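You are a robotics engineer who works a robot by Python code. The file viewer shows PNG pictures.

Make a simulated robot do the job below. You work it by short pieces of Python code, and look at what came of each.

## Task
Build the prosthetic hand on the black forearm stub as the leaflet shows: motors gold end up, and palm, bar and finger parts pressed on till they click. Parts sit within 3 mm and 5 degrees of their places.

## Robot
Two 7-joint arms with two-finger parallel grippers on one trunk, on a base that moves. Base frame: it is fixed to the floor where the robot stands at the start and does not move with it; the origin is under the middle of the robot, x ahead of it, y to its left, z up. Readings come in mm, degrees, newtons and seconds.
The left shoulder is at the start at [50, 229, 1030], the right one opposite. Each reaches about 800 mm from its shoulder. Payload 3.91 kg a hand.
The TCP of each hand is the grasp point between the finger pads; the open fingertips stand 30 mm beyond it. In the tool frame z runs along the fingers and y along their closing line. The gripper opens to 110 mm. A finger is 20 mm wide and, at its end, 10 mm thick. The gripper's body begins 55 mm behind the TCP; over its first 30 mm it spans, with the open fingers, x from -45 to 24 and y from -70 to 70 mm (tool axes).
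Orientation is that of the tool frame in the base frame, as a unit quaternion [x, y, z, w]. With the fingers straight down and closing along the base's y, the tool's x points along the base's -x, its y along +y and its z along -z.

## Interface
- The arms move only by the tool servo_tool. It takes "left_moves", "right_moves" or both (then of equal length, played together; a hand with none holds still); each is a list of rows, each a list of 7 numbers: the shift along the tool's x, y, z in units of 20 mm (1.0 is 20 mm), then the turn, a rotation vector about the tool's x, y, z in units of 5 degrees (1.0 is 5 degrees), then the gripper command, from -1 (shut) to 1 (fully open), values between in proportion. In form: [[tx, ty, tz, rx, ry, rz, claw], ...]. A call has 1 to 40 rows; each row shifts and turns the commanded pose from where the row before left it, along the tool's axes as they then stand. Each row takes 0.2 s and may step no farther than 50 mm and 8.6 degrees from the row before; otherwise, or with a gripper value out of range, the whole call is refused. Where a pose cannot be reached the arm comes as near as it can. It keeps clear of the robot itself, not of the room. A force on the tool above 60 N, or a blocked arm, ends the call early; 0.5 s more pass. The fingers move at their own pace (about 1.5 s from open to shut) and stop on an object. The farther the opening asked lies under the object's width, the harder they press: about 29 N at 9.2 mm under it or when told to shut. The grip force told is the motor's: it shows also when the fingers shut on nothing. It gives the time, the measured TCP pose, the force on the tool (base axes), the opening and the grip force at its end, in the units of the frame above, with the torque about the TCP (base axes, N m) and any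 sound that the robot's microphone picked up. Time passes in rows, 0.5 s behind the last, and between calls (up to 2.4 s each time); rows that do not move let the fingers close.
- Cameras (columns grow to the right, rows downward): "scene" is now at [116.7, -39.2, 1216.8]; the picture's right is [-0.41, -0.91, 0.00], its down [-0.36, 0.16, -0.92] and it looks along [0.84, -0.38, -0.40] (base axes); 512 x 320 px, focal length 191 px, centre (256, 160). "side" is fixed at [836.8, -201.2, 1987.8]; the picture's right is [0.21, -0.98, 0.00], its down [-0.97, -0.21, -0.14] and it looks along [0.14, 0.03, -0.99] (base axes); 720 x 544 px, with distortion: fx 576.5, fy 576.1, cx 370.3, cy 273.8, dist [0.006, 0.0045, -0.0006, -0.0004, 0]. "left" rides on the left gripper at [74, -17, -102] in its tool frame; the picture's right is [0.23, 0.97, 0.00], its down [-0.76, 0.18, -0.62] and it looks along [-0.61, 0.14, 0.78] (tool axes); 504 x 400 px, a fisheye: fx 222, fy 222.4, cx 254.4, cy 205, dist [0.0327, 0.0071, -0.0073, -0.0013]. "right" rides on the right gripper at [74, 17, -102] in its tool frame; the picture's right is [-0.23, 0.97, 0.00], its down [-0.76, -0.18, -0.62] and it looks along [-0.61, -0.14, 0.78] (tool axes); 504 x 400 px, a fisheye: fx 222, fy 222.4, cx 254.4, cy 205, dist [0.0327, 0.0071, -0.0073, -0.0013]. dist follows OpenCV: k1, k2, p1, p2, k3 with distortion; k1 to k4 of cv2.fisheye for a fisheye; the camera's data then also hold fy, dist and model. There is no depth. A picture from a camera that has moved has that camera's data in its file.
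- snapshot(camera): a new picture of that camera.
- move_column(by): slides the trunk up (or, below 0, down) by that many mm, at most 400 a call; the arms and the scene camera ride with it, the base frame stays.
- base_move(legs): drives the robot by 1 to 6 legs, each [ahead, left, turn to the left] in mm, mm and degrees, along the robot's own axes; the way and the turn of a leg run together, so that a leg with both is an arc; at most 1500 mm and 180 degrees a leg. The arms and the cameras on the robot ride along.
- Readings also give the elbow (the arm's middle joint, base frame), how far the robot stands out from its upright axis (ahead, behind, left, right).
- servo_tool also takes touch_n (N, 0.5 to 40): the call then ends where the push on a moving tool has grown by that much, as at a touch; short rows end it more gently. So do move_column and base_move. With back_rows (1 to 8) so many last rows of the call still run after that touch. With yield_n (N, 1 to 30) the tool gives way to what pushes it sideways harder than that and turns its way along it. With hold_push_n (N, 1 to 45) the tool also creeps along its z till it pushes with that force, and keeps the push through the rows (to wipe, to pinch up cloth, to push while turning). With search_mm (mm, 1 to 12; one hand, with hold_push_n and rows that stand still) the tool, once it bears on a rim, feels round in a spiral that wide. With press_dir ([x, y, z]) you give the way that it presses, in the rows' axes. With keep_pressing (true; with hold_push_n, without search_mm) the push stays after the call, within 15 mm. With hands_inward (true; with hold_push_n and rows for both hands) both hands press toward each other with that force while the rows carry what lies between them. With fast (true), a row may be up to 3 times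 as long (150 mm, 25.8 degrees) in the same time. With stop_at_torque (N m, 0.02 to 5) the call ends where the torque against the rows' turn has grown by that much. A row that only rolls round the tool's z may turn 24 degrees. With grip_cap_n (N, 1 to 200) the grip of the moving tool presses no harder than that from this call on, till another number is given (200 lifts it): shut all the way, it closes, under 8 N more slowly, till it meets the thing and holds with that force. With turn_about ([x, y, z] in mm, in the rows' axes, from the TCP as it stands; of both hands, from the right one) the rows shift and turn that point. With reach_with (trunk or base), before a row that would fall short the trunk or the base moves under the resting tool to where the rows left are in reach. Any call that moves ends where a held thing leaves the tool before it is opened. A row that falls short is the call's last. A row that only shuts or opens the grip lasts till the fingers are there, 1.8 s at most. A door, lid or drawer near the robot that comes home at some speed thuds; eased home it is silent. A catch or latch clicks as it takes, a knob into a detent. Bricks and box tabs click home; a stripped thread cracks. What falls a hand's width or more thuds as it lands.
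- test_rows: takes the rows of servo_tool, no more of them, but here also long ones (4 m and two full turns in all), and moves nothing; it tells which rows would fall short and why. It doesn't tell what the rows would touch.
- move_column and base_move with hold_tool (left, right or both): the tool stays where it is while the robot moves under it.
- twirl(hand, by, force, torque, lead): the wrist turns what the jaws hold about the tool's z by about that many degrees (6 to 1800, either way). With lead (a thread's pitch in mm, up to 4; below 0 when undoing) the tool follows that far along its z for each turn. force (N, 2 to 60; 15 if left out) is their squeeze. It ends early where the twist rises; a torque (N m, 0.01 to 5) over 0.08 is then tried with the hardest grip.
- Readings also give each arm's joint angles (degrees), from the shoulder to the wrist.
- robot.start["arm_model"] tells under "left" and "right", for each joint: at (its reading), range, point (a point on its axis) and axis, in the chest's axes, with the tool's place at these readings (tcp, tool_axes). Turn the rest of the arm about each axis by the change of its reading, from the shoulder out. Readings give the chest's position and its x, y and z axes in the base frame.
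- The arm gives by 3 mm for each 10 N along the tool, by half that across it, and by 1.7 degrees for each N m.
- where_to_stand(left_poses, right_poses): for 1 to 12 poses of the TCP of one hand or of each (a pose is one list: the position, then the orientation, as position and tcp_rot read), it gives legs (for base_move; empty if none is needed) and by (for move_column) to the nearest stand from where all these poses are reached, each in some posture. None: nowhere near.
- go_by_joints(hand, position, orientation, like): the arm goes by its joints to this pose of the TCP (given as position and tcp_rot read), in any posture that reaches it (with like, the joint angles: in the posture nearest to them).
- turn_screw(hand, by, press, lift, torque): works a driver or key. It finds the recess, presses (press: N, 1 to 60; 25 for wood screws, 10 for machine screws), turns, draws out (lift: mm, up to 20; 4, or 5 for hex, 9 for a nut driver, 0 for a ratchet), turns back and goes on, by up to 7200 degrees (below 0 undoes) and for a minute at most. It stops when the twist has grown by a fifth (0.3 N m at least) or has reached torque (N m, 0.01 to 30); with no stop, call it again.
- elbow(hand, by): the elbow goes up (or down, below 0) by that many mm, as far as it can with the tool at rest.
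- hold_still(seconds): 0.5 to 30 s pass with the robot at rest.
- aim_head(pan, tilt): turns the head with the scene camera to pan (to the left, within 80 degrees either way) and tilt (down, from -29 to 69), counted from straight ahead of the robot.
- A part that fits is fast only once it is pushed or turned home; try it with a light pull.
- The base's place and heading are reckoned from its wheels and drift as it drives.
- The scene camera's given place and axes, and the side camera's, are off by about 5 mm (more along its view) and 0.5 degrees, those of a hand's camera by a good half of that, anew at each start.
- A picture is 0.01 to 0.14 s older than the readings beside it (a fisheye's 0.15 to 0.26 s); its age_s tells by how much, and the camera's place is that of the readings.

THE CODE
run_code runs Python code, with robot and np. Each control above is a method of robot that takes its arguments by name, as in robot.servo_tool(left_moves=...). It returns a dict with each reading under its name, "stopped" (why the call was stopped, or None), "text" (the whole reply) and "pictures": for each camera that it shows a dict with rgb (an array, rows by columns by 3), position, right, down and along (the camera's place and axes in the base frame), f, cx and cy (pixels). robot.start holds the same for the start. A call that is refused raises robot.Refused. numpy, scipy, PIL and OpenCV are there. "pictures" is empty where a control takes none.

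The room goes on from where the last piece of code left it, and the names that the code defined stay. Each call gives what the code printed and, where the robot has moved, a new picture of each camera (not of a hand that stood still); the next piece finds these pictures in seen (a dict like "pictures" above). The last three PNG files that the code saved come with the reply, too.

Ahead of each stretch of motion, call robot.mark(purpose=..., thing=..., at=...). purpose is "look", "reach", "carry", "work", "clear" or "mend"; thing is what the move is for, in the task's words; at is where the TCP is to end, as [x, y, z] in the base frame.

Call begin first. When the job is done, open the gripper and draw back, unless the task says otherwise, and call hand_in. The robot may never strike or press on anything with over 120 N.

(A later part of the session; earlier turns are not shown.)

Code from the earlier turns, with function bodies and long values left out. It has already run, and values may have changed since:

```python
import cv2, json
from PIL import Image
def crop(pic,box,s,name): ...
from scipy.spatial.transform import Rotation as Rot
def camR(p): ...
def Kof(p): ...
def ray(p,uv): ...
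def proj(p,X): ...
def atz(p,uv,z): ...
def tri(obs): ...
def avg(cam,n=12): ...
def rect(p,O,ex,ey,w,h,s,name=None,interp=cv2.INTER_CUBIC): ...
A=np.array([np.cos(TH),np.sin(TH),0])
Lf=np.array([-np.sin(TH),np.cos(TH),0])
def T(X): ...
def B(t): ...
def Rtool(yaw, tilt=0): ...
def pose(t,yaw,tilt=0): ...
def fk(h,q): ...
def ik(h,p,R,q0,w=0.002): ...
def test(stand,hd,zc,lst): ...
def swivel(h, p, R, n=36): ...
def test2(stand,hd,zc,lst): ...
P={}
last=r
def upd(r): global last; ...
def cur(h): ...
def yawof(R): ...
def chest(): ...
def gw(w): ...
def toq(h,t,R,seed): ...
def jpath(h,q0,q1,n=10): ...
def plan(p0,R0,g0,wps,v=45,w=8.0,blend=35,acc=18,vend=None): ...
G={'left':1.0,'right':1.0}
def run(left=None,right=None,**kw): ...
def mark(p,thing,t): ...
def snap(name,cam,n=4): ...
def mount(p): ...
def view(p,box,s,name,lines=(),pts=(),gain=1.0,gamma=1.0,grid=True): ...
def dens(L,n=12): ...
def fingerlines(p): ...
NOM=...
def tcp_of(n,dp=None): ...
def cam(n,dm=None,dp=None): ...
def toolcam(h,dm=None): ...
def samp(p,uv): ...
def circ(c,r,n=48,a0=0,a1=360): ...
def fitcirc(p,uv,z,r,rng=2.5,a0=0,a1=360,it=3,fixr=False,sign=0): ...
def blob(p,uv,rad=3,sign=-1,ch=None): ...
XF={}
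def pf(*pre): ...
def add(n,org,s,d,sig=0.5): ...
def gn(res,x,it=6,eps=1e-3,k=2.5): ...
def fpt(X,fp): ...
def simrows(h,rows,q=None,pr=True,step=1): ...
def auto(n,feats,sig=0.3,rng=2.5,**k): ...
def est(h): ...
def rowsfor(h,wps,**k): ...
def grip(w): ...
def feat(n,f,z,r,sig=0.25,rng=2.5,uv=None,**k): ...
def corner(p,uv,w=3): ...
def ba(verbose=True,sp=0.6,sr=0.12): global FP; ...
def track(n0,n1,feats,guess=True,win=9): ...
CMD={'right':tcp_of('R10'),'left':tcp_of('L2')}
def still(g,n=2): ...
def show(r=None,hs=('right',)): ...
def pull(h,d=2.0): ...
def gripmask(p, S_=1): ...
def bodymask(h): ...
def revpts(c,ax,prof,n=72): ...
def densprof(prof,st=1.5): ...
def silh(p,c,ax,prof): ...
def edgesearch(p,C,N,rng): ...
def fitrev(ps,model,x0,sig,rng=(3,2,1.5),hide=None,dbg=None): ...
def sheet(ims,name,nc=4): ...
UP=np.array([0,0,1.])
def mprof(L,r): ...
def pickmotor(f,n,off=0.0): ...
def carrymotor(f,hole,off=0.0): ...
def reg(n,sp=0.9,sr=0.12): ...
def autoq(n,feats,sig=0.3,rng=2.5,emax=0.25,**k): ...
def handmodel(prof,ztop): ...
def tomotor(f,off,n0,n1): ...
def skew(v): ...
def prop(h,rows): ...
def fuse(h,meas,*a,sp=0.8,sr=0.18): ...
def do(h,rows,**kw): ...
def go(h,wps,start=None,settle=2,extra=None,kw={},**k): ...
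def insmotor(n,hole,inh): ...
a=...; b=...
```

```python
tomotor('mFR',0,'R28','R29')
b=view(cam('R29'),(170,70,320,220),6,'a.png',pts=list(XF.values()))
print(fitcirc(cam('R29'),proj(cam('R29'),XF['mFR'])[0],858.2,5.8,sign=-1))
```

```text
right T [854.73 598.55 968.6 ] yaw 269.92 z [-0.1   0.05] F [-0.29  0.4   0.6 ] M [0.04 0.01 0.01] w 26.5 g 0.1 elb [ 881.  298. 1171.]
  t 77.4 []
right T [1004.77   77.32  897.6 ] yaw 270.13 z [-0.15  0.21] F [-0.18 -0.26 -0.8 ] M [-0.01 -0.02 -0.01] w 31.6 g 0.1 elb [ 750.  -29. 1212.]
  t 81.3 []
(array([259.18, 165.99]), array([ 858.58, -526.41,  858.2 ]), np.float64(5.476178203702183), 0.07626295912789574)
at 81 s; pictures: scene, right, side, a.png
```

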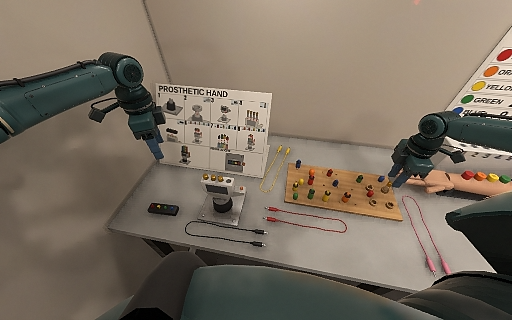

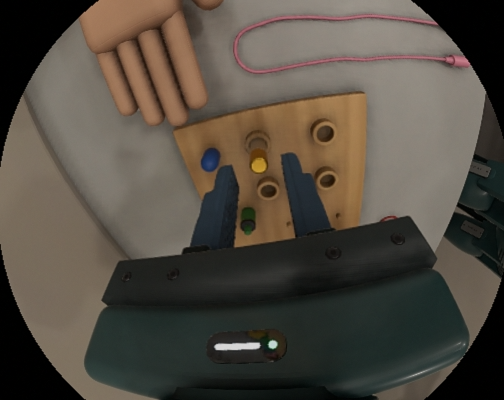

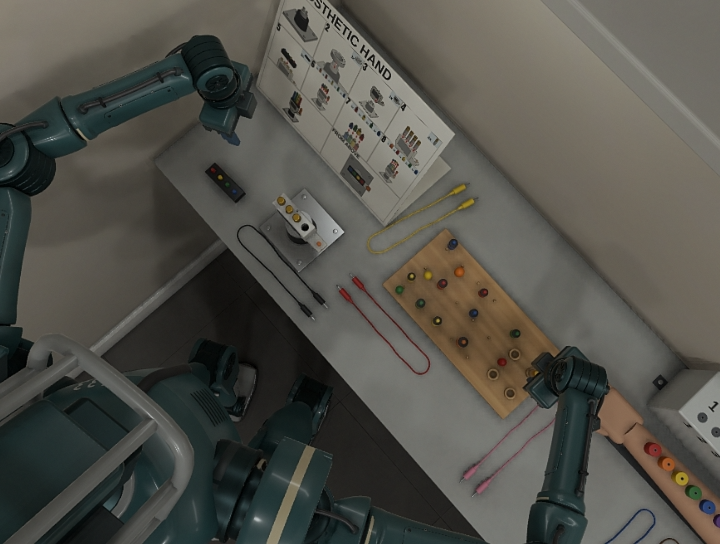

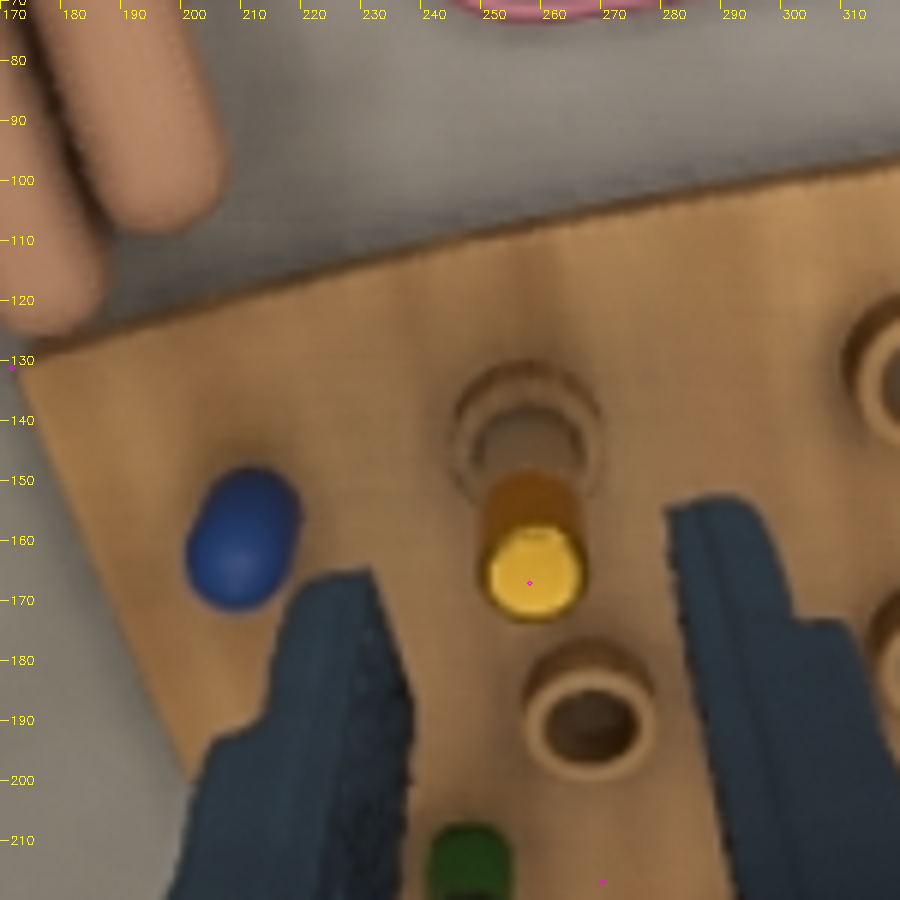

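```python
add('R29',(0,0),1,dict(mFR=(259.2,166.0)),0.3); fuse('right',reg('R29'))
pickmotor('mFR','R29',0)
snap('R30','right'); fuse('right',tcp_of('R30'))
if 10<last['right_width']<16:
    carrymotor('mFR','H1',0); snap('R31','right')
    autoq('R31',['TP'],0.2); autoq('R31',['H1'],0.25,a0=200,a1=340,fixr=True)
    for f in('pFR','pNR'): add('R31',(0,0),1,{f:corner(P['R31'],proj(cam('R31'),XF[f])[0])},0.6)
    fuse('right',reg('R31'))
    dbg=[]; x=fitrev(cam('R31'),handmodel(mprof(48,6.5),T(tcp_of('R30')[0])[2]-858.2),[0,0,0,0,0],[1.5,.6,.5,.4,.3],dbg=dbg); print(x)
    a=view(cam('R30'),(200,90,320,240),6,None,pts=list(XF.values())); b=view(cam('R31'),(200,70,320,220),6,None,pts=[XF[k] for k in('H1','H2','H3','H4','TP')]); Image.fromarray(np.hstack([a,b])).save('a.png'); sheet(dbg,'b.png')
```

```text
reg R29 dp [0.81 0.52 0.36] [ 0.01 -0.01 -0.  ] res {'mFR': 0.1} tcp [1005.03   78.74  898.86] z [-0.2   0.22] yaw 270.15
  meas-cmd [ 0.15 -1.26 -1.14] [0.22 0.2  0.15]
right T [1003.27   78.7   878.7 ] yaw 270.03 z [-0.21 -0.41] F [ 0.63 -0.53  0.9 ] M [-0.05 -0.04  0.  ] w 12.2 g 28.9 elb [ 755.  -24. 1201.]
  t 82.8 []
  meas-cmd [-0.92 -1.05 -0.41] [-0.27  0.21  0.06]
right T [ 854.86  579.49 1012.9 ] yaw 270.03 z [ 0.1  -0.05] F [ 0.58  0.05 -0.2 ] M [-0.01  0.02  0.02] w 12.2 g 29.2 elb [ 886.  283. 1178.]
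  t 86.7 []
   reject TP [-0.1  0.1] 4.19 0.26
   R31 []
   R31 [('H1', [-0.0, -0.1], 7.5)]
  reg R31 dp [0.01 0.04 0.14] [-0.02  0.   -0.01] res {'H1': 0.0, 'pFR': 0.3, 'pNR': 0.0} tcp [ 855.01  580.67 1012.4 ] z [ 0.1  -0.01] yaw 270.06
  meas-cmd [ 0.06 -0.09 -1.6 ] [-0.01 -0.1   0.06]
(array([-0.24, -0.48,  0.22,  0.43,  0.01]), array([0.27, 0.25, 0.33, 0.32, 0.29]), 0.3385205463993195, 70)
at 87 s; pictures: scene, right, side, a.png, b.png
```

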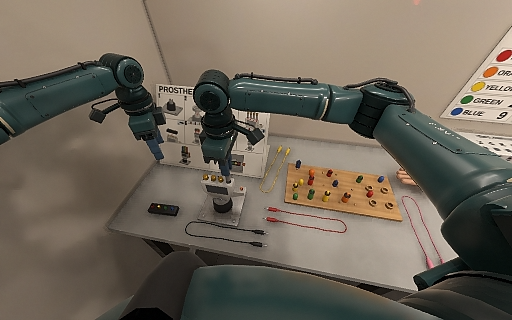

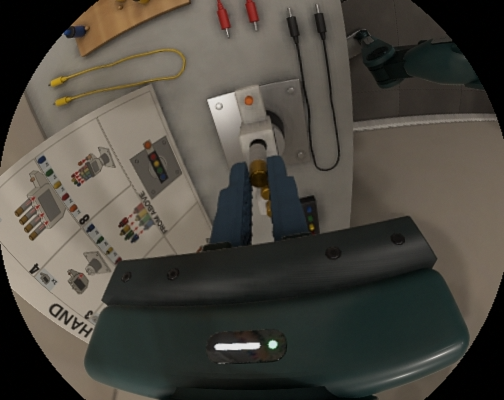

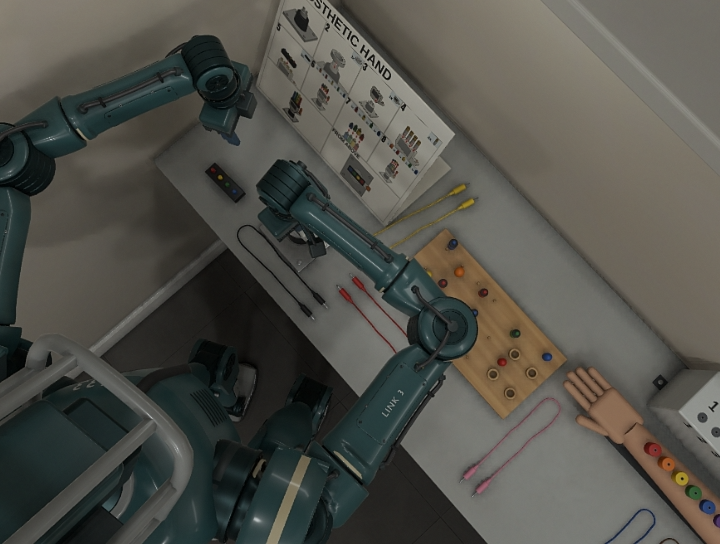

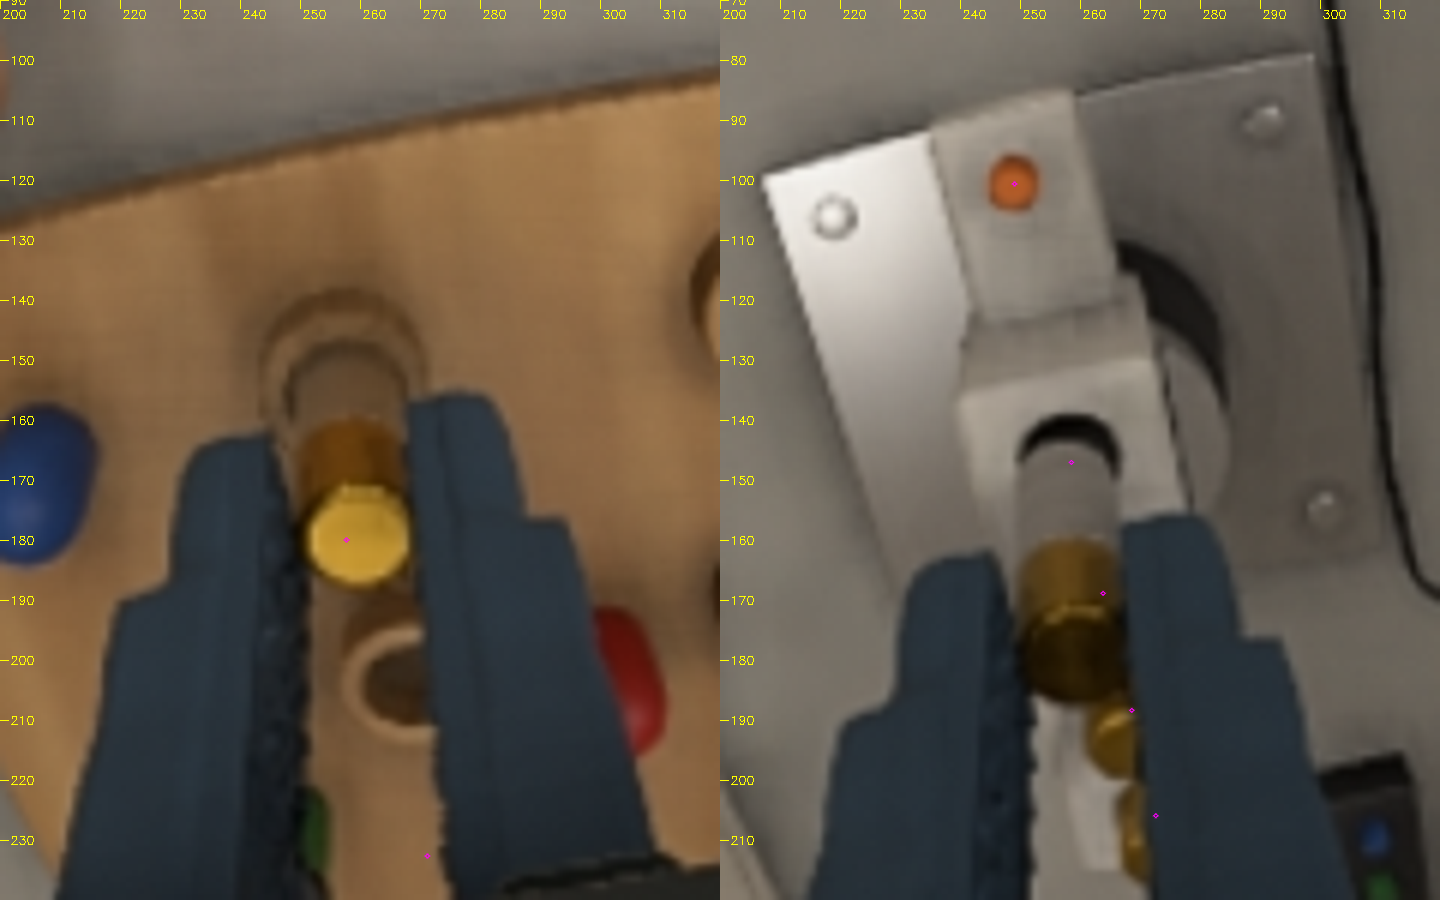

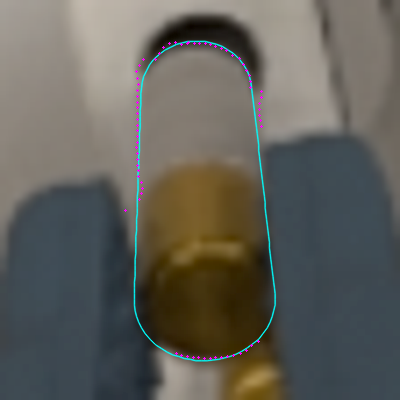

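```python
r=insmotor('R31','H1',(-0.2,-0.1))
snap('R32','right')
view(cam('R32'),(200,90,320,240),6,'a.png',pts=[XF[k] for k in('H1','H2','H3','H4','TP')])
# plan the left hand's way to the bar
print(T(XF['kb']),T(XF['kr']),last['left_joint angles'],T(last['left_elbow']))
for z,sw in ((880,0),):
    o,Rb=chest()
    for t_,yaw in (([801.5,796.5,885],92.9),([801.5,796.5,835],92.9),([830,700,1010],180),([854.7,613.8,1010],270),([854.7,613.8,972],270)):
        r_=[x for x in swivel('left',Rb.T@(B(t_)-o),Rb.T@Rtool(yaw).as_matrix()) if x[4]<15]
        print(t_,[(x[0],int(x[3]),int(T(Rb@x[2]+o)[1]),int(T(Rb@x[2]+o)[2])) for x in r_ if x[3]>0])
```

```text
target [854.85 580.57] now [ 855.01  580.67 1012.4 ]
right T [856.12 580.65 970.9 ] yaw 270.03 z [ 0.1  -0.05] F [0.58 0.05 0.2 ] M [0.   0.03 0.  ] w 12.2 g 28.7 elb [ 883.  280. 1157.]
  t 89.0 []
[802.63 763.84 823.  ] [799.13 830.16 822.99] [89.9, 18.9, -92.9, 62.2, 91.4, -87.7, -44.2] [ 599.15  850.03 1222.9 ]
[801.5, 796.5, 885] [(0, 0, 700, 969), (15, 1, 746, 975), (30, 5, 791, 993), (45, 11, 831, 1021), (60, 19, 863, 1058), (75, 28, 885, 1101), (90, 38, 896, 1147), (105, 36, 895, 1194), (120, 20, 883, 1237), (135, 5, 859, 1274)]
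[801.5, 796.5, 835] [(0, 8, 696, 961), (15, 10, 739, 966), (30, 13, 781, 982), (45, 18, 820, 1008), (60, 25, 851, 1041), (75, 34, 873, 1080), (90, 42, 885, 1122), (105, 36, 885, 1164), (120, 20, 875, 1202), (135, 5, 853, 1236)]
[830, 700, 1010] [(60, 6, 840, 1112), (75, 16, 861, 1160), (90, 27, 868, 1212), (105, 37, 861, 1263), (120, 26, 842, 1311), (135, 13, 811, 1352), (150, 1, 770, 1384)]
[854.7, 613.8, 1010] [(60, 7, 787, 1119), (75, 17, 805, 1164), (90, 27, 811, 1212), (105, 31, 805, 1260), (120, 27, 786, 1304), (135, 18, 757, 1343), (150, 7, 718, 1372)]
[854.7, 613.8, 972] [(45, 3, 756, 1063), (60, 11, 785, 1101), (75, 20, 803, 1145), (90, 30, 809, 1192), (105, 30, 803, 1239), (120, 26, 784, 1283), (135, 16, 755, 1321), (150, 5, 717, 1350)]
at 89 s; pictures: scene, right, side, a.png
```

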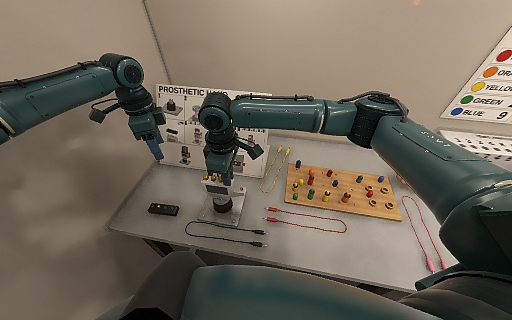

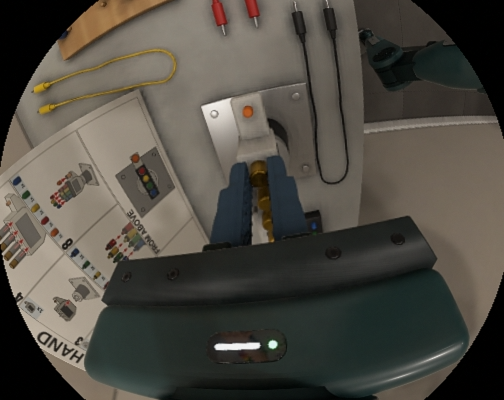

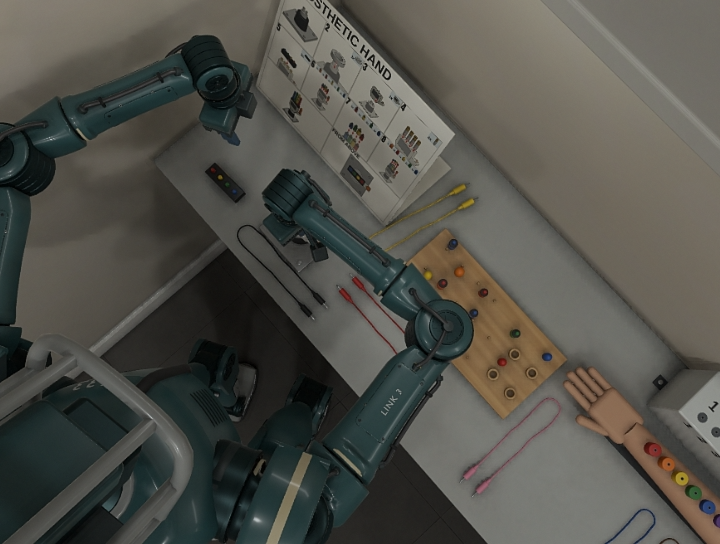

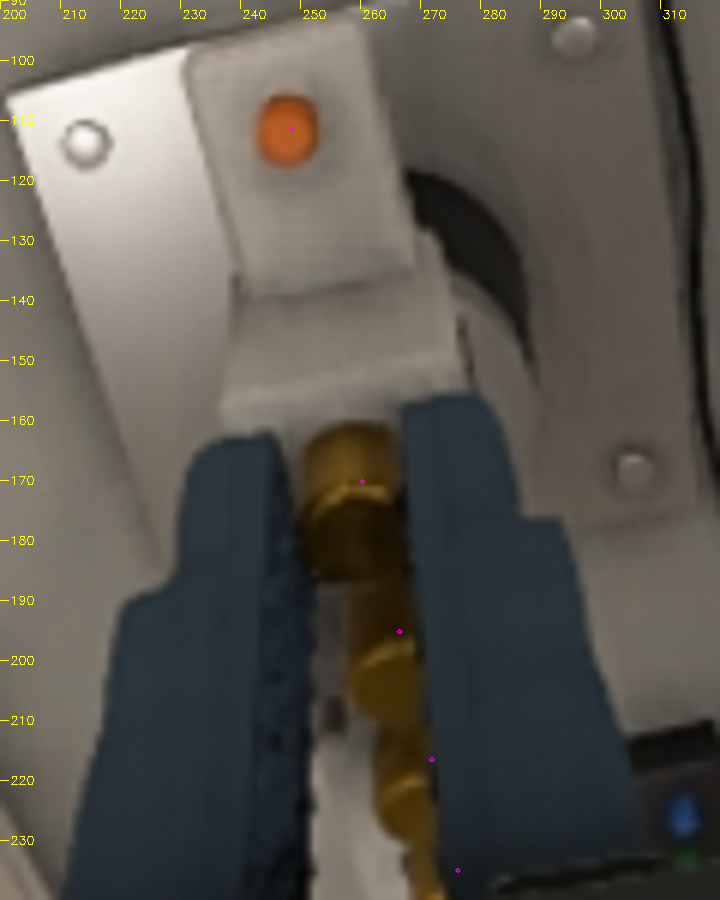

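```python
s=avg('side',2); im=rect(s,B([800,1050,1222]),-Lf,-A,400,450,2.5); im=np.clip(im*1.8,0,255).astype(np.uint8).copy()
for y in range(1050,649,-50): cv2.line(im,(int((1050-y)*2.5),0),(int((1050-y)*2.5),1125),(255,0,0),1); cv2.putText(im,str(y),(int((1050-y)*2.5),22),0,0.5,(255,255,0))
Image.fromarray(im).save('a.png')
im=rect(cam('L2'),B([1020,1000,801]),-Lf,-A,150,320,4); im=np.clip(im*1.5,0,255).astype(np.uint8).copy()
for y in range(1000,849,-20): cv2.line(im,(int((1000-y)*4),0),(int((1000-y)*4),40),(255,0,0),1); cv2.putText(im,str(y),(int((1000-y)*4),52),0,0.5,(255,255,0))
Image.fromarray(im).save('b.png')
p=cam('R15'); view(p,(340,80,504,140),8,'c.png',[B(dens([[0,945,0],[800,945,0]])),B(dens([[0,945,80],[800,945,80]]))])
```

```text
at 89 s; pictures: a.png, b.png, c.png
```

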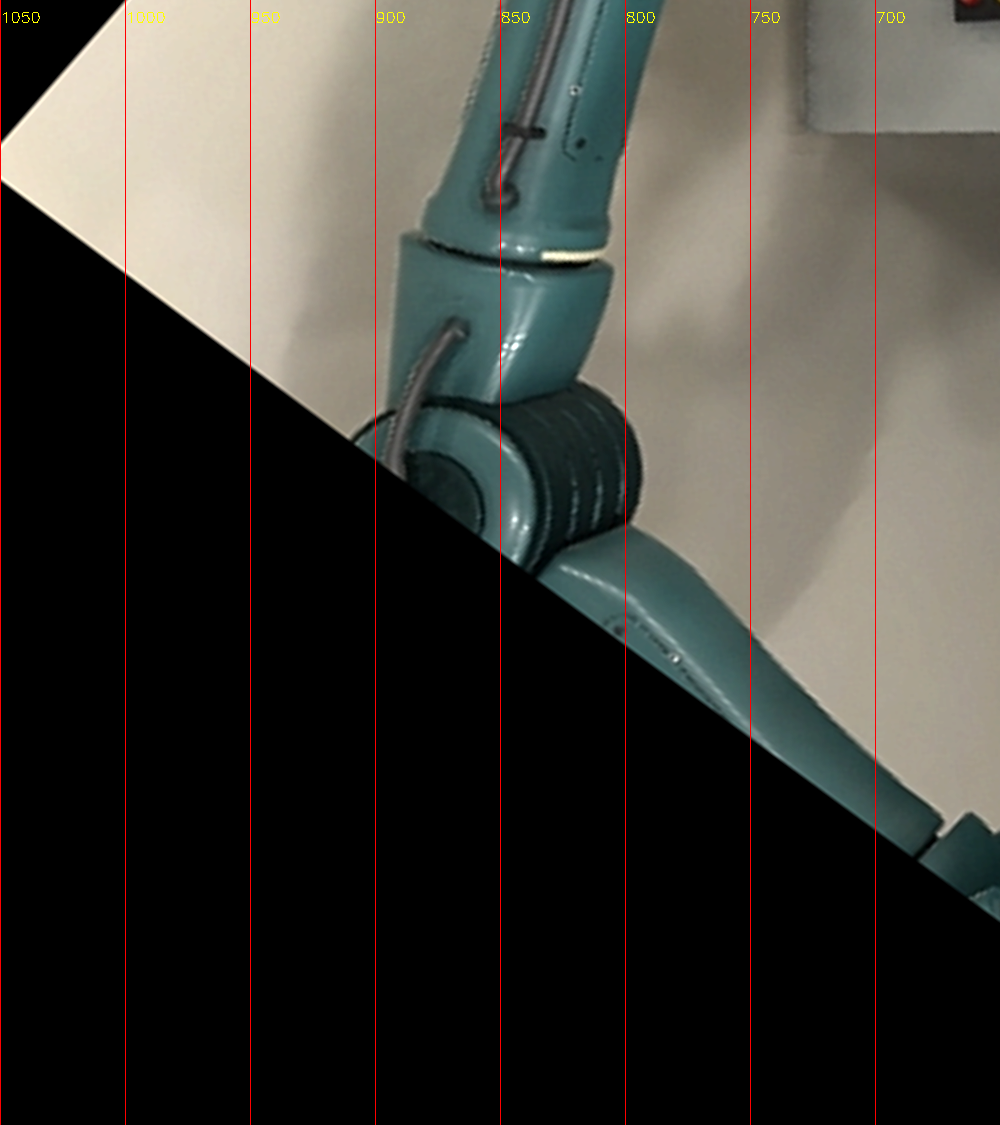

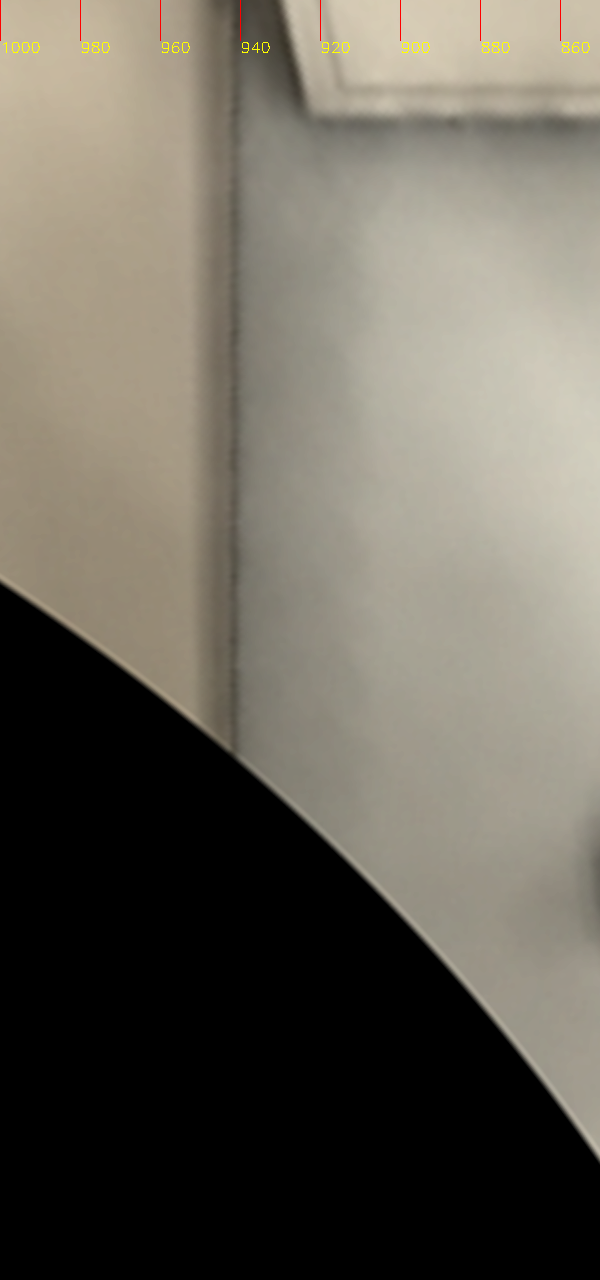

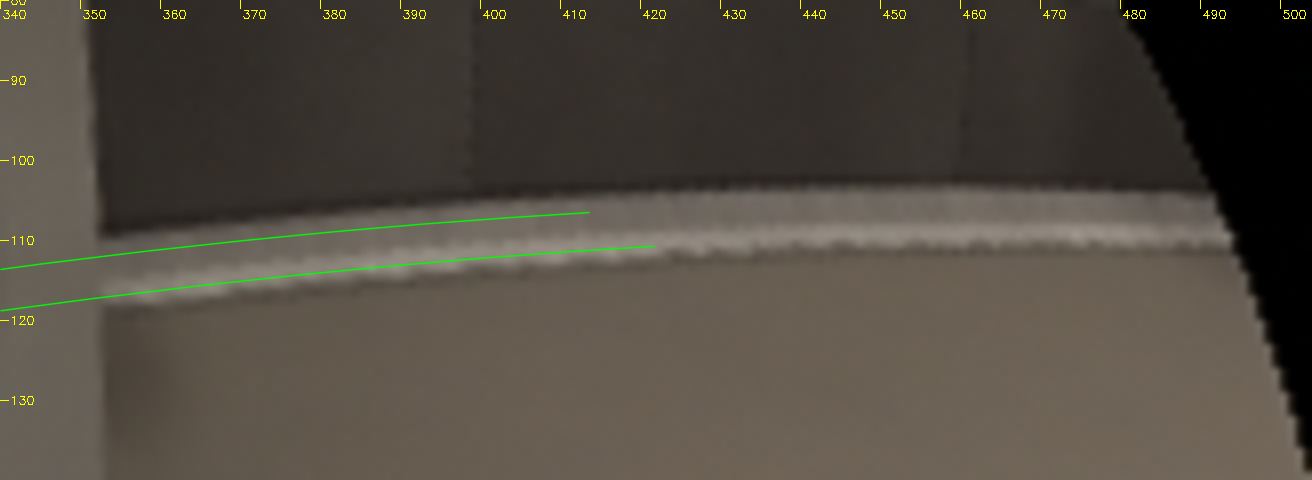

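```python
p=T(CMD['right'][0]); mark('clear','motor',[p[0],p[1],1000])
do('right',grip(26)); snap('R33','right')
m=T(XF['o1']); mark('reach','knuckle bar',[840,796,885])
CMD['left']=(tcp_of('L2')[0],Rtool(120))
rr=plan(*CMD['right'],G['right'],[([p[0],p[1],1005],Rtool(270),28),([p[0]+10,480,1000],None,None),([m[0],m[1],935],Rtool(270),36),([m[0],m[1],898],None,None)],blend=25)
lr=plan(*CMD['left'],G['left'],[([840,796,885],Rtool(93),56)],v=14,w=3,acc=7)
rr+=still(rr[-1][6]); print(len(rr),len(lr))
run(left=lr,right=rr); prop('left',lr); prop('right',rr)
snap('R34','right'); snap('L10','left'); fuse('left',tcp_of('L10')); print(last['left_joint angles'])
view(cam('L10'),(130,60,330,240),6,'a.png',pts=list(XF.values()),gamma=0.7)
view(cam('R34'),(110,50,350,240),5,'b.png',pts=list(XF.values()))
```

```text
right T [856.2  580.71 970.8 ] yaw 270.03 z [ 0.1  -0.05] F [-0.01  0.36  0.3 ] M [-0.02 -0.02  0.  ] w 26.8 g 0.1 elb [ 883.  280. 1157.]
  t 89.6 []
15 13
left T [837.46 796.07 886.2 ] yaw 93.00 z [-0.41  0.2 ] F [0.05 0.78 0.4 ] M [-0.01 -0.03  0.01] w 56.3 g 0.1 elb [ 559.  878. 1156.]
right T [940.86 219.28 897.8 ] yaw 270.03 z [0.15 0.05] F [ 0.79  0.95 -0.4 ] M [-0.02 -0.05  0.01] w 35.7 g 0.2 elb [ 776.  -10. 1194.]
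  t 92.7 []
  meas-cmd [-0.92  0.52 -0.16] [ 0.1   0.38 -0.06]
[76.8, 26.4, -96.8, 72.3, 82.3, -74.9, -67.1]
at 93 s; pictures: scene, right, left, side, a.png, b.png
```

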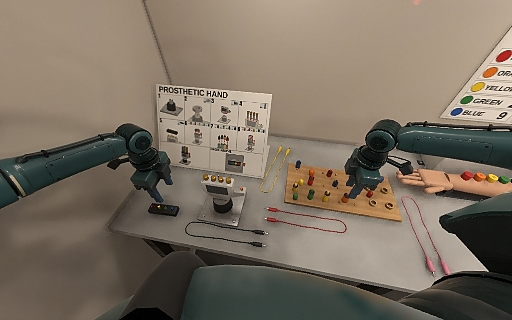

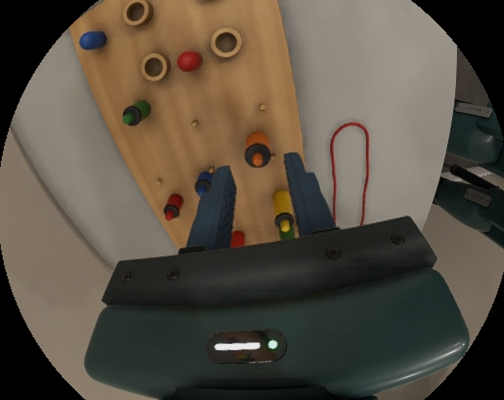

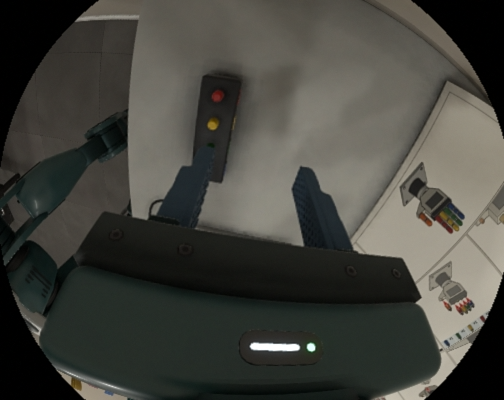

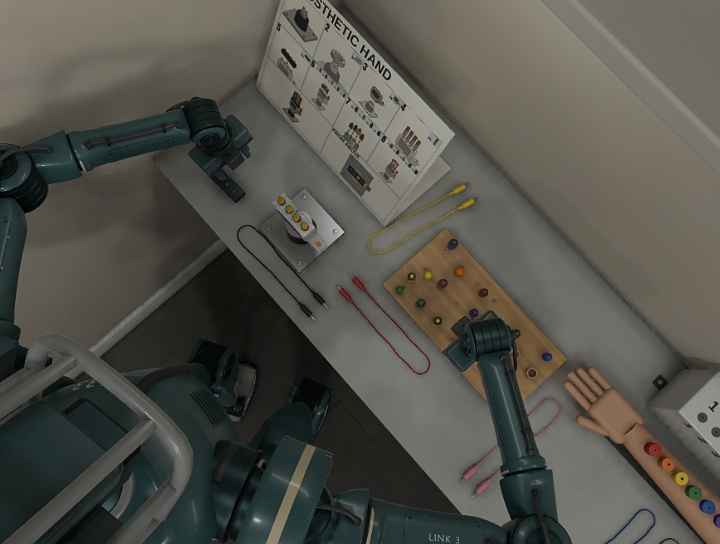

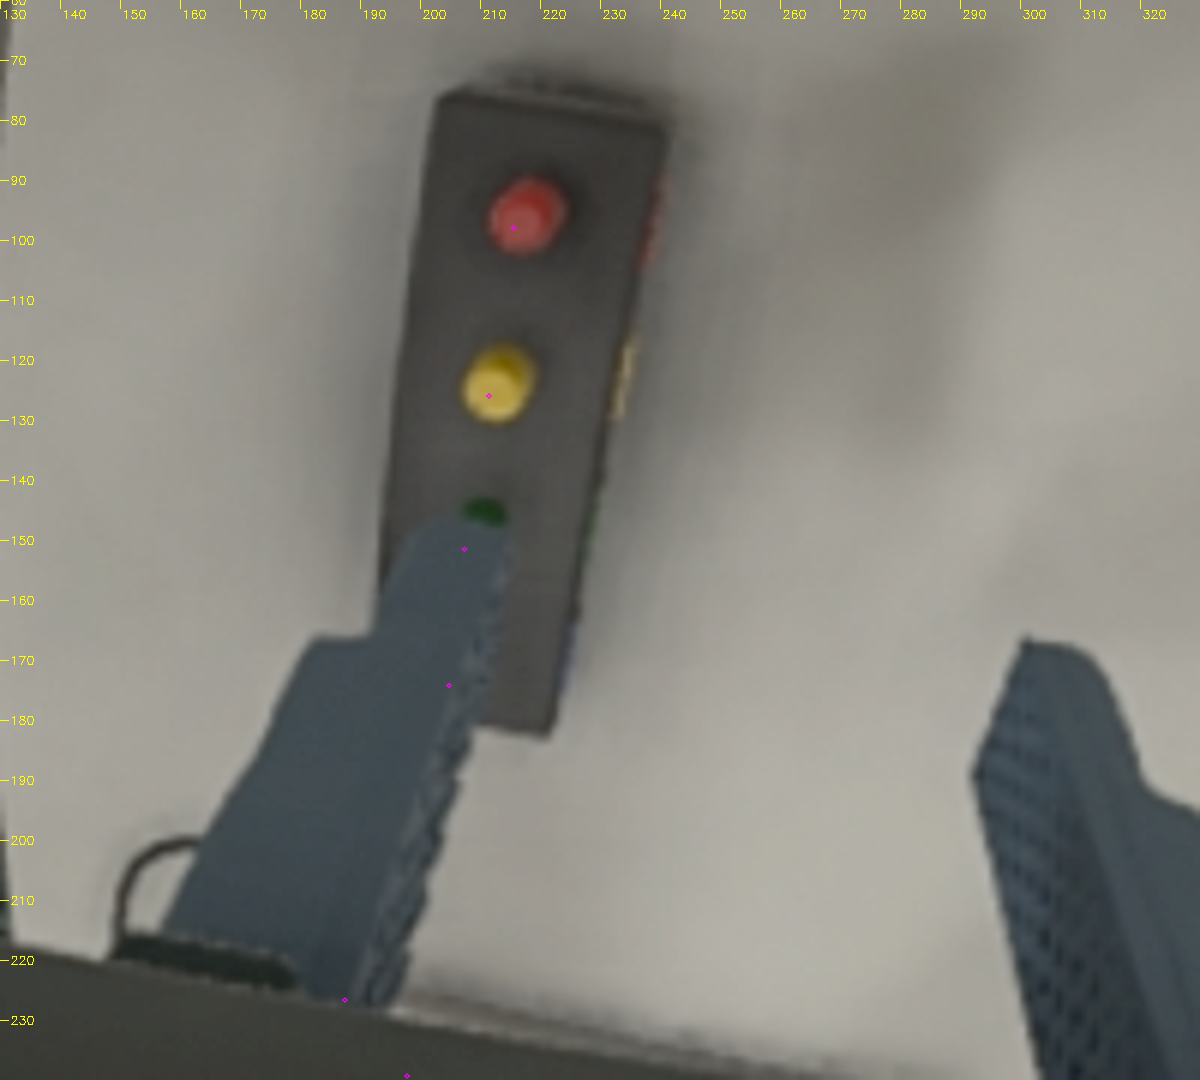

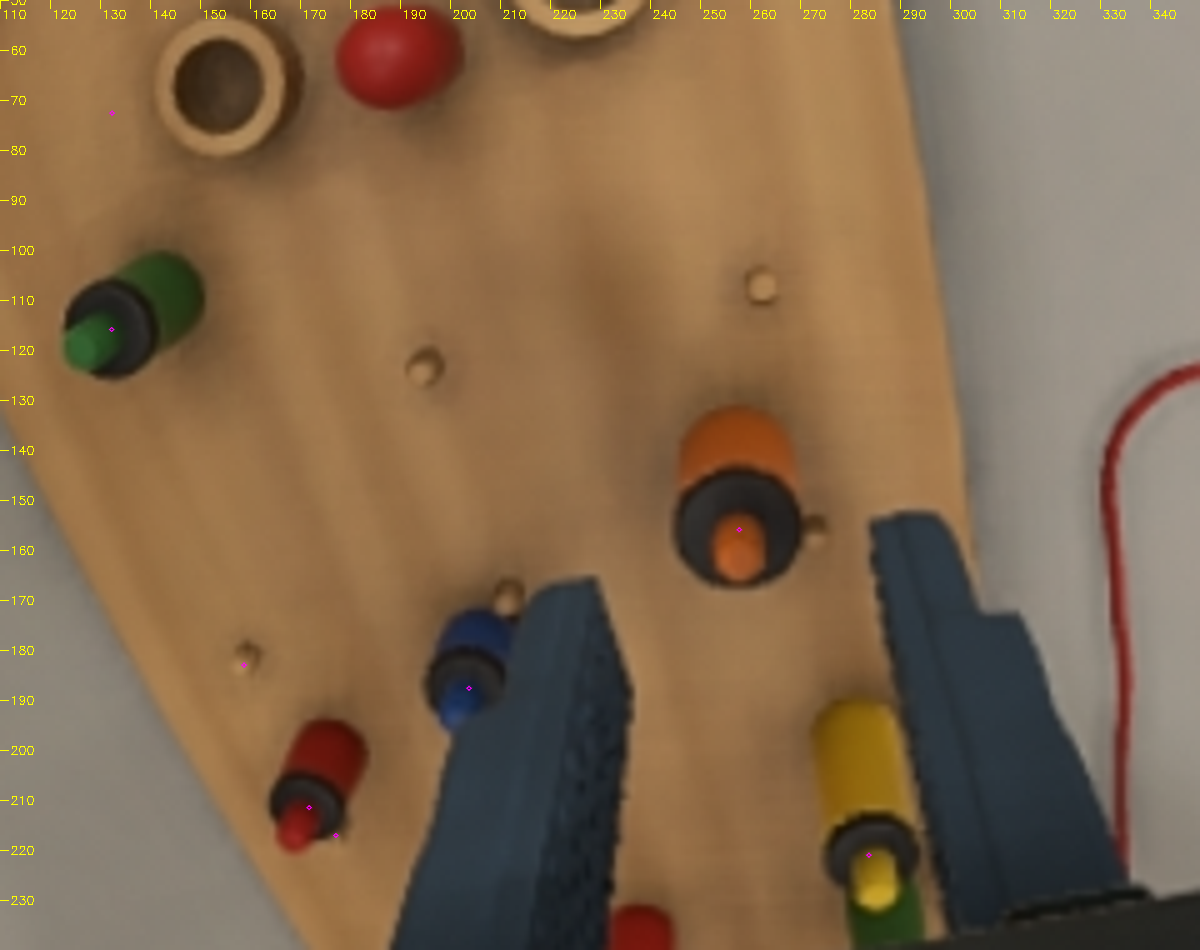

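```python
from scipy.ndimage import gaussian_filter1d
def silh2(p,pieces):
    Us=[proj(p,X) for X in pieces]; Uf=np.vstack(Us); K=10; o=Uf.min(0)-2; sz=((Uf.max(0)+2-o)*K).astype(int); m=np.zeros(sz[::-1],np.uint8)
    for U in Us: cv2.fillConvexPoly(m,cv2.convexHull((((U-o)*K-0.5)*16).round().astype(np.int32)),1,8,4)
    Cs=[];Ns=[]
    for C in cv2.findContours(m,0,cv2.CHAIN_APPROX_NONE)[0]:
        C=(C[:,0].astype(float)+0.5)/K+o
        if len(C)<30: continue
        tg=gaussian_filter1d(C,6,axis=0,mode='wrap',order=1); N=np.c_[tg[:,1],-tg[:,0]]; N/=np.linalg.norm(N,axis=1)[:,None]+1e-9
        if ((C-C.mean(0))*N).sum()<0: N=-N
        Cs.append(C[::8]+0.05*N[::8]); Ns.append(N[::8])
    C=np.vstack(Cs); N=np.vstack(Ns)
    from scipy.spatial import cKDTree
    return C,N,cKDTree(Uf).query(C)[1]
def fitgen(ps,model,x0,sig,rng=(3,2,1.5),hide=None,dbg=None):
    """model(x,p) -> list of outlines; an outline is a list of convex pieces"""
    if isinstance(ps,dict): ps=[ps]
    x=np.array(x0,float); x0=x.copy(); sig=np.array(sig,float)
    for rg in rng:
        Js=[];rs=[];ws=[];keep=[]
        for p in ps:
            M0=model(x,p); Md=[model(x+1e-2*e,p) for e in np.eye(len(x))]
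            m=bodymask(p['cam'])|(gripmask(p) if hide is None else hide(p)); m=cv2.dilate(m,np.ones((3,3),np.uint8)); kk=[]
            for i,pieces in enumerate(M0):
                C,N,j=silh2(p,pieces); U0=proj(p,np.vstack(pieces)[j])
                J=np.stack([((proj(p,np.vstack(M[i])[j])-U0)*N).sum(1)/1e-2 for M in Md],1)
                d,w=edgesearch(p,C,N,rg); ci=np.clip(C.astype(int),0,[503,399]); w=w*(m[ci[:,1],ci[:,0]]==0)*(np.hypot(C[:,0]-254.4,C[:,1]-205)<252)*(C[:,1]>2)
                Js.append(J);rs.append(d);ws.append(w);kk.append((C,N,d,w))
            keep.append([np.concatenate(z) for z in zip(*kk)])
        J=np.vstack(Js);d=np.concatenate(rs);w=np.concatenate(ws); dx=np.zeros(len(x))
        for k in range(8):
            e=d-J@dx; ww=w/(1+(e/(0.4 if k>1 else 1.5))**2)/0.8**2
            Hh=(J*ww[:,None]).T@J+np.diag(1/sig**2); dx=np.linalg.solve(Hh,(J*ww[:,None]).T@d+(x0-x)/sig**2)
        x=x+dx
    e=d-J@dx; q=float(np.median(np.abs(e[w>0.3]))) if (w>0.3).any() else 9
    if dbg is not None:
        for p,(C,N,d,w) in zip(ps,keep):
            C2=np.vstack([silh2(p,pc)[0] for pc in model(x,p)]); cx,cy=(C2.min(0)+C2.max(0))/2; hw=max(22,int((C2.max(0)-C2.min(0)).max()/2+6)); x0_,y0_=int(cx-hw),int(cy-hw); s=400/(2*hw)
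            im=np.array(Image.fromarray(p['rgb']).crop((x0_,y0_,x0_+2*hw,y0_+2*hw)).resize((400,400),Image.BICUBIC)); im=(255*(im/255.)**0.75).astype(np.uint8)
            for u in C2: cv2.circle(im,tuple(map(int,(u-[x0_,y0_])*s)),1,(0,255,255),-1)
            for u,ww_ in zip(C+N*d[:,None],w):
                if ww_>0.3: im[int(np.clip((u[1]-y0_)*s,0,399)),int(np.clip((u[0]-x0_)*s,0,399))]=(255,0,255)
            dbg.append(im)
    return x,np.sqrt(np.diag(np.linalg.inv(Hh))),round(q,2),int((w>0.3).sum())
def revp(c,ax,prof,k=6,n=48):
    out=[]
    for (h0,r0),(h1,r1) in zip(prof[:-1],prof[1:]):
        kk=k if abs(h1-h0)>6 else 1
        X=revpts(c,ax,[(h0+(h1-h0)*i/kk,r0+(r1-r0)*i/kk) for i in range(kk+1)],n); out+=[np.vstack([X[i],X[i+1]]) for i in range(kk)]
    return out
PEG=[(0,4.0),(8,4.0),(10,3.0)]
def barmodel(c,R,L,W,Hh,ph=10):
    # c: centre of underside; R: columns long(blue->red), across, up
    box=[]
    for i in range(16):
        xs=-L/2+L*np.array([i,i+1])/16; box.append(c+np.array([[x,y,z] for x in xs for y in np.linspace(-W/2,W/2,7) for z in (0,Hh/2,Hh)])@R.T)
    pegs=[revp(c+R@[x,0,Hh],R[:,2],[(0,4.0),(ph-2,4.0),(ph,3.0)],k=1) for x in(-33,-11,11,33)]
    return [box+sum(pegs,[])]+pegs
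def yawR(y): c,s=np.cos(np.radians(y)),np.sin(np.radians(y)); x=c*A+s*Lf; return np.c_[x,np.cross(UP,x),UP]
add('L10',(130,60),6,dict(kr=(528,216),ky=(499,384)),0.4); ba(verbose=['L10','L2']); pf('k')
dbg=[]; bx=fitgen([cam('L2'),cam('L10'),cam('R15'),cam('R20')],lambda x,p:barmodel(B([x[0],x[1],801]),yawR(x[2]),x[3],x[4],x[5],x[6]),[801,797,93,92,30,16,10],[2,2,1,1.5,1,2,2],dbg=dbg); print(bx); sheet(dbg,'a.png')
```

```text
mount R [ 1.04 -4.15 -0.91  0.1  -0.05 -0.24] L [ 0.15  2.45 -0.23  0.12 -0.04  0.3 ] FP [-0.51  1.05  0.11]
L10 2 rms 0.11 dp [-0.51 -0.48  0.19] [-0.02  0.03  0.03] []
L2 8 rms 0.18 dp [ 0.22 -0.03 -0.01] [-0.01 -0.03 -0.08] []
kb [802.99 764.38 822.03] +- [0.63 0.63 1.1 ]
kg [801.69 786.32 822.04] +- [0.63 0.64 1.1 ]
kr [799.84 831.04 822.01] +- [0.51 0.57 1.11]
ky [800.93 808.75 822.02] +- [0.51 0.53 1.1 ]
(array([801.49, 797.5 ,  93.01,  90.26,  29.02,  15.37,   9.29]), array([0.05, 0.09, 0.09, 0.21, 0.1 , 0.32, 0.43]), 0.2, 95)
at 93 s; pictures: a.png
```

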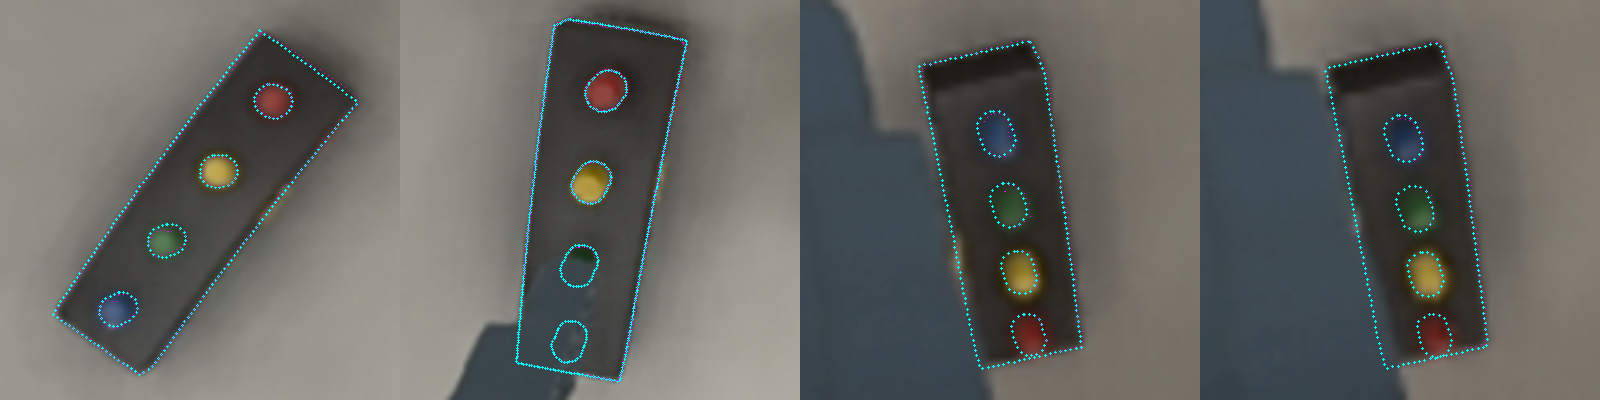

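```python
mark('reach','knuckle bar',[801.5,797.5,833.5])
r=upd(robot.elbow(hand='left',by=-100)); show(hs=('left',)); print(last['left_joint angles'])
fuse('left',cur('left'))
lr=plan(*CMD['left'],G['left'],[([801.5,797.5,868],Rtool(93),54),([801.5,797.5,852],None,None)],v=18,acc=9,blend=8); simrows('left',lr)
```

```text
left T [837.44 795.93 886.4 ] yaw 93.00 z [-0.41  0.2 ] F [ 0.43 -0.43  0.  ] M [ 0.01  0.02 -0.03] w 56.3 g 0.0 elb [ 543.  843. 1062.]
  t 94.3 []
[55.0, 21.9, -58.0, 72.7, 54.1, -95.2, -74.7]
  meas-cmd [-1.88 -0.41  1.39] [0.14 0.22 0.03]
0 [834. 795. 883.] [ 54.  23. -58.  74.  54. -95. -74.] elb [ 539.  844. 1060.] m 20.0
1 [822. 795. 878.] [ 53.  24. -58.  77.  54. -95. -74.] elb [ 528.  849. 1055.] m 20.0
2 [808. 796. 871.] [ 51.  27. -58.  80.  54. -95. -73.] elb [ 514.  854. 1050.] m 20.0
3 [801. 796. 862.] [ 49.  28. -58.  81.  54. -94. -72.] elb [ 507.  856. 1046.] m 21.0
4 [801. 796. 854.] [ 49.  27. -58.  81.  53. -93. -73.] elb [ 506.  854. 1044.] m 22.0
5 [801. 796. 851.] [ 49.  27. -58.  80.  53. -92. -73.] elb [ 506.  854. 1043.] m 23.0
at 94 s; pictures: scene, side
```

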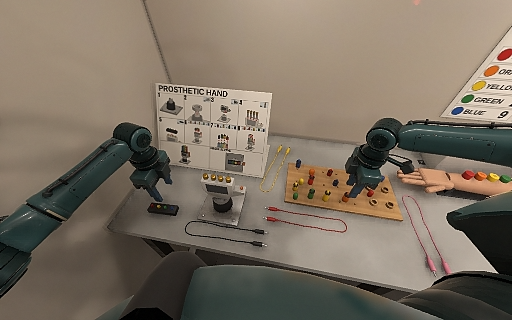

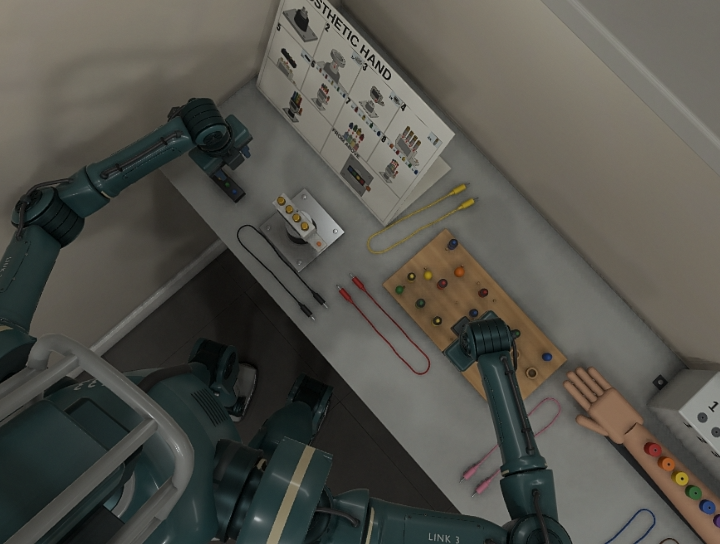

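```python
for h in('left','right'):
    ns=[n for n in P if P[n].get('cam')==h and 'tcp' in P[n]]; ms=[mount(P[n]) for n in ns]
    new=(np.mean([m[0] for m in ms],0),Rot.concatenate([m[1] for m in ms]).mean()); print(h,len(ns),NOM[h][0],new[0],np.std([m[0] for m in ms],0),np.degrees((new[1]*NOM[h][1].inv()).as_rotvec()))
go('left',[([801.5,797.5,868],Rtool(93),54),([801.5,797.5,850],None,None)],v=18,acc=9,blend=8)
snap('L11','left'); print(last['left_joint angles'])
view(cam('L11'),(170,70,340,240),6,'a.png',pts=list(XF.values()),gamma=0.7)
```

```text
left 10 [  72.03  -19.36 -101.85] [  72.57  -17.32 -101.34] [0.24 0.8  0.92] [-0.02 -0.12  0.03]
right 34 [  74.46   18.53 -102.11] [  73.28   18.44 -102.34] [0.95 0.96 0.87] [-0.03 -0.11 -0.04]
left T [800.64 796.37 850.4 ] yaw 93.36 z [-0.3  -0.11] F [ 0.62  0.33 -0.6 ] M [-0.03  0.01 -0.01] w 54.4 g 0.0 elb [ 508.  849. 1041.]
  t 96.1 []
[48.7, 27.2, -58.3, 79.5, 53.1, -91.9, -73.0]
at 96 s; pictures: scene, left, side, a.png
```

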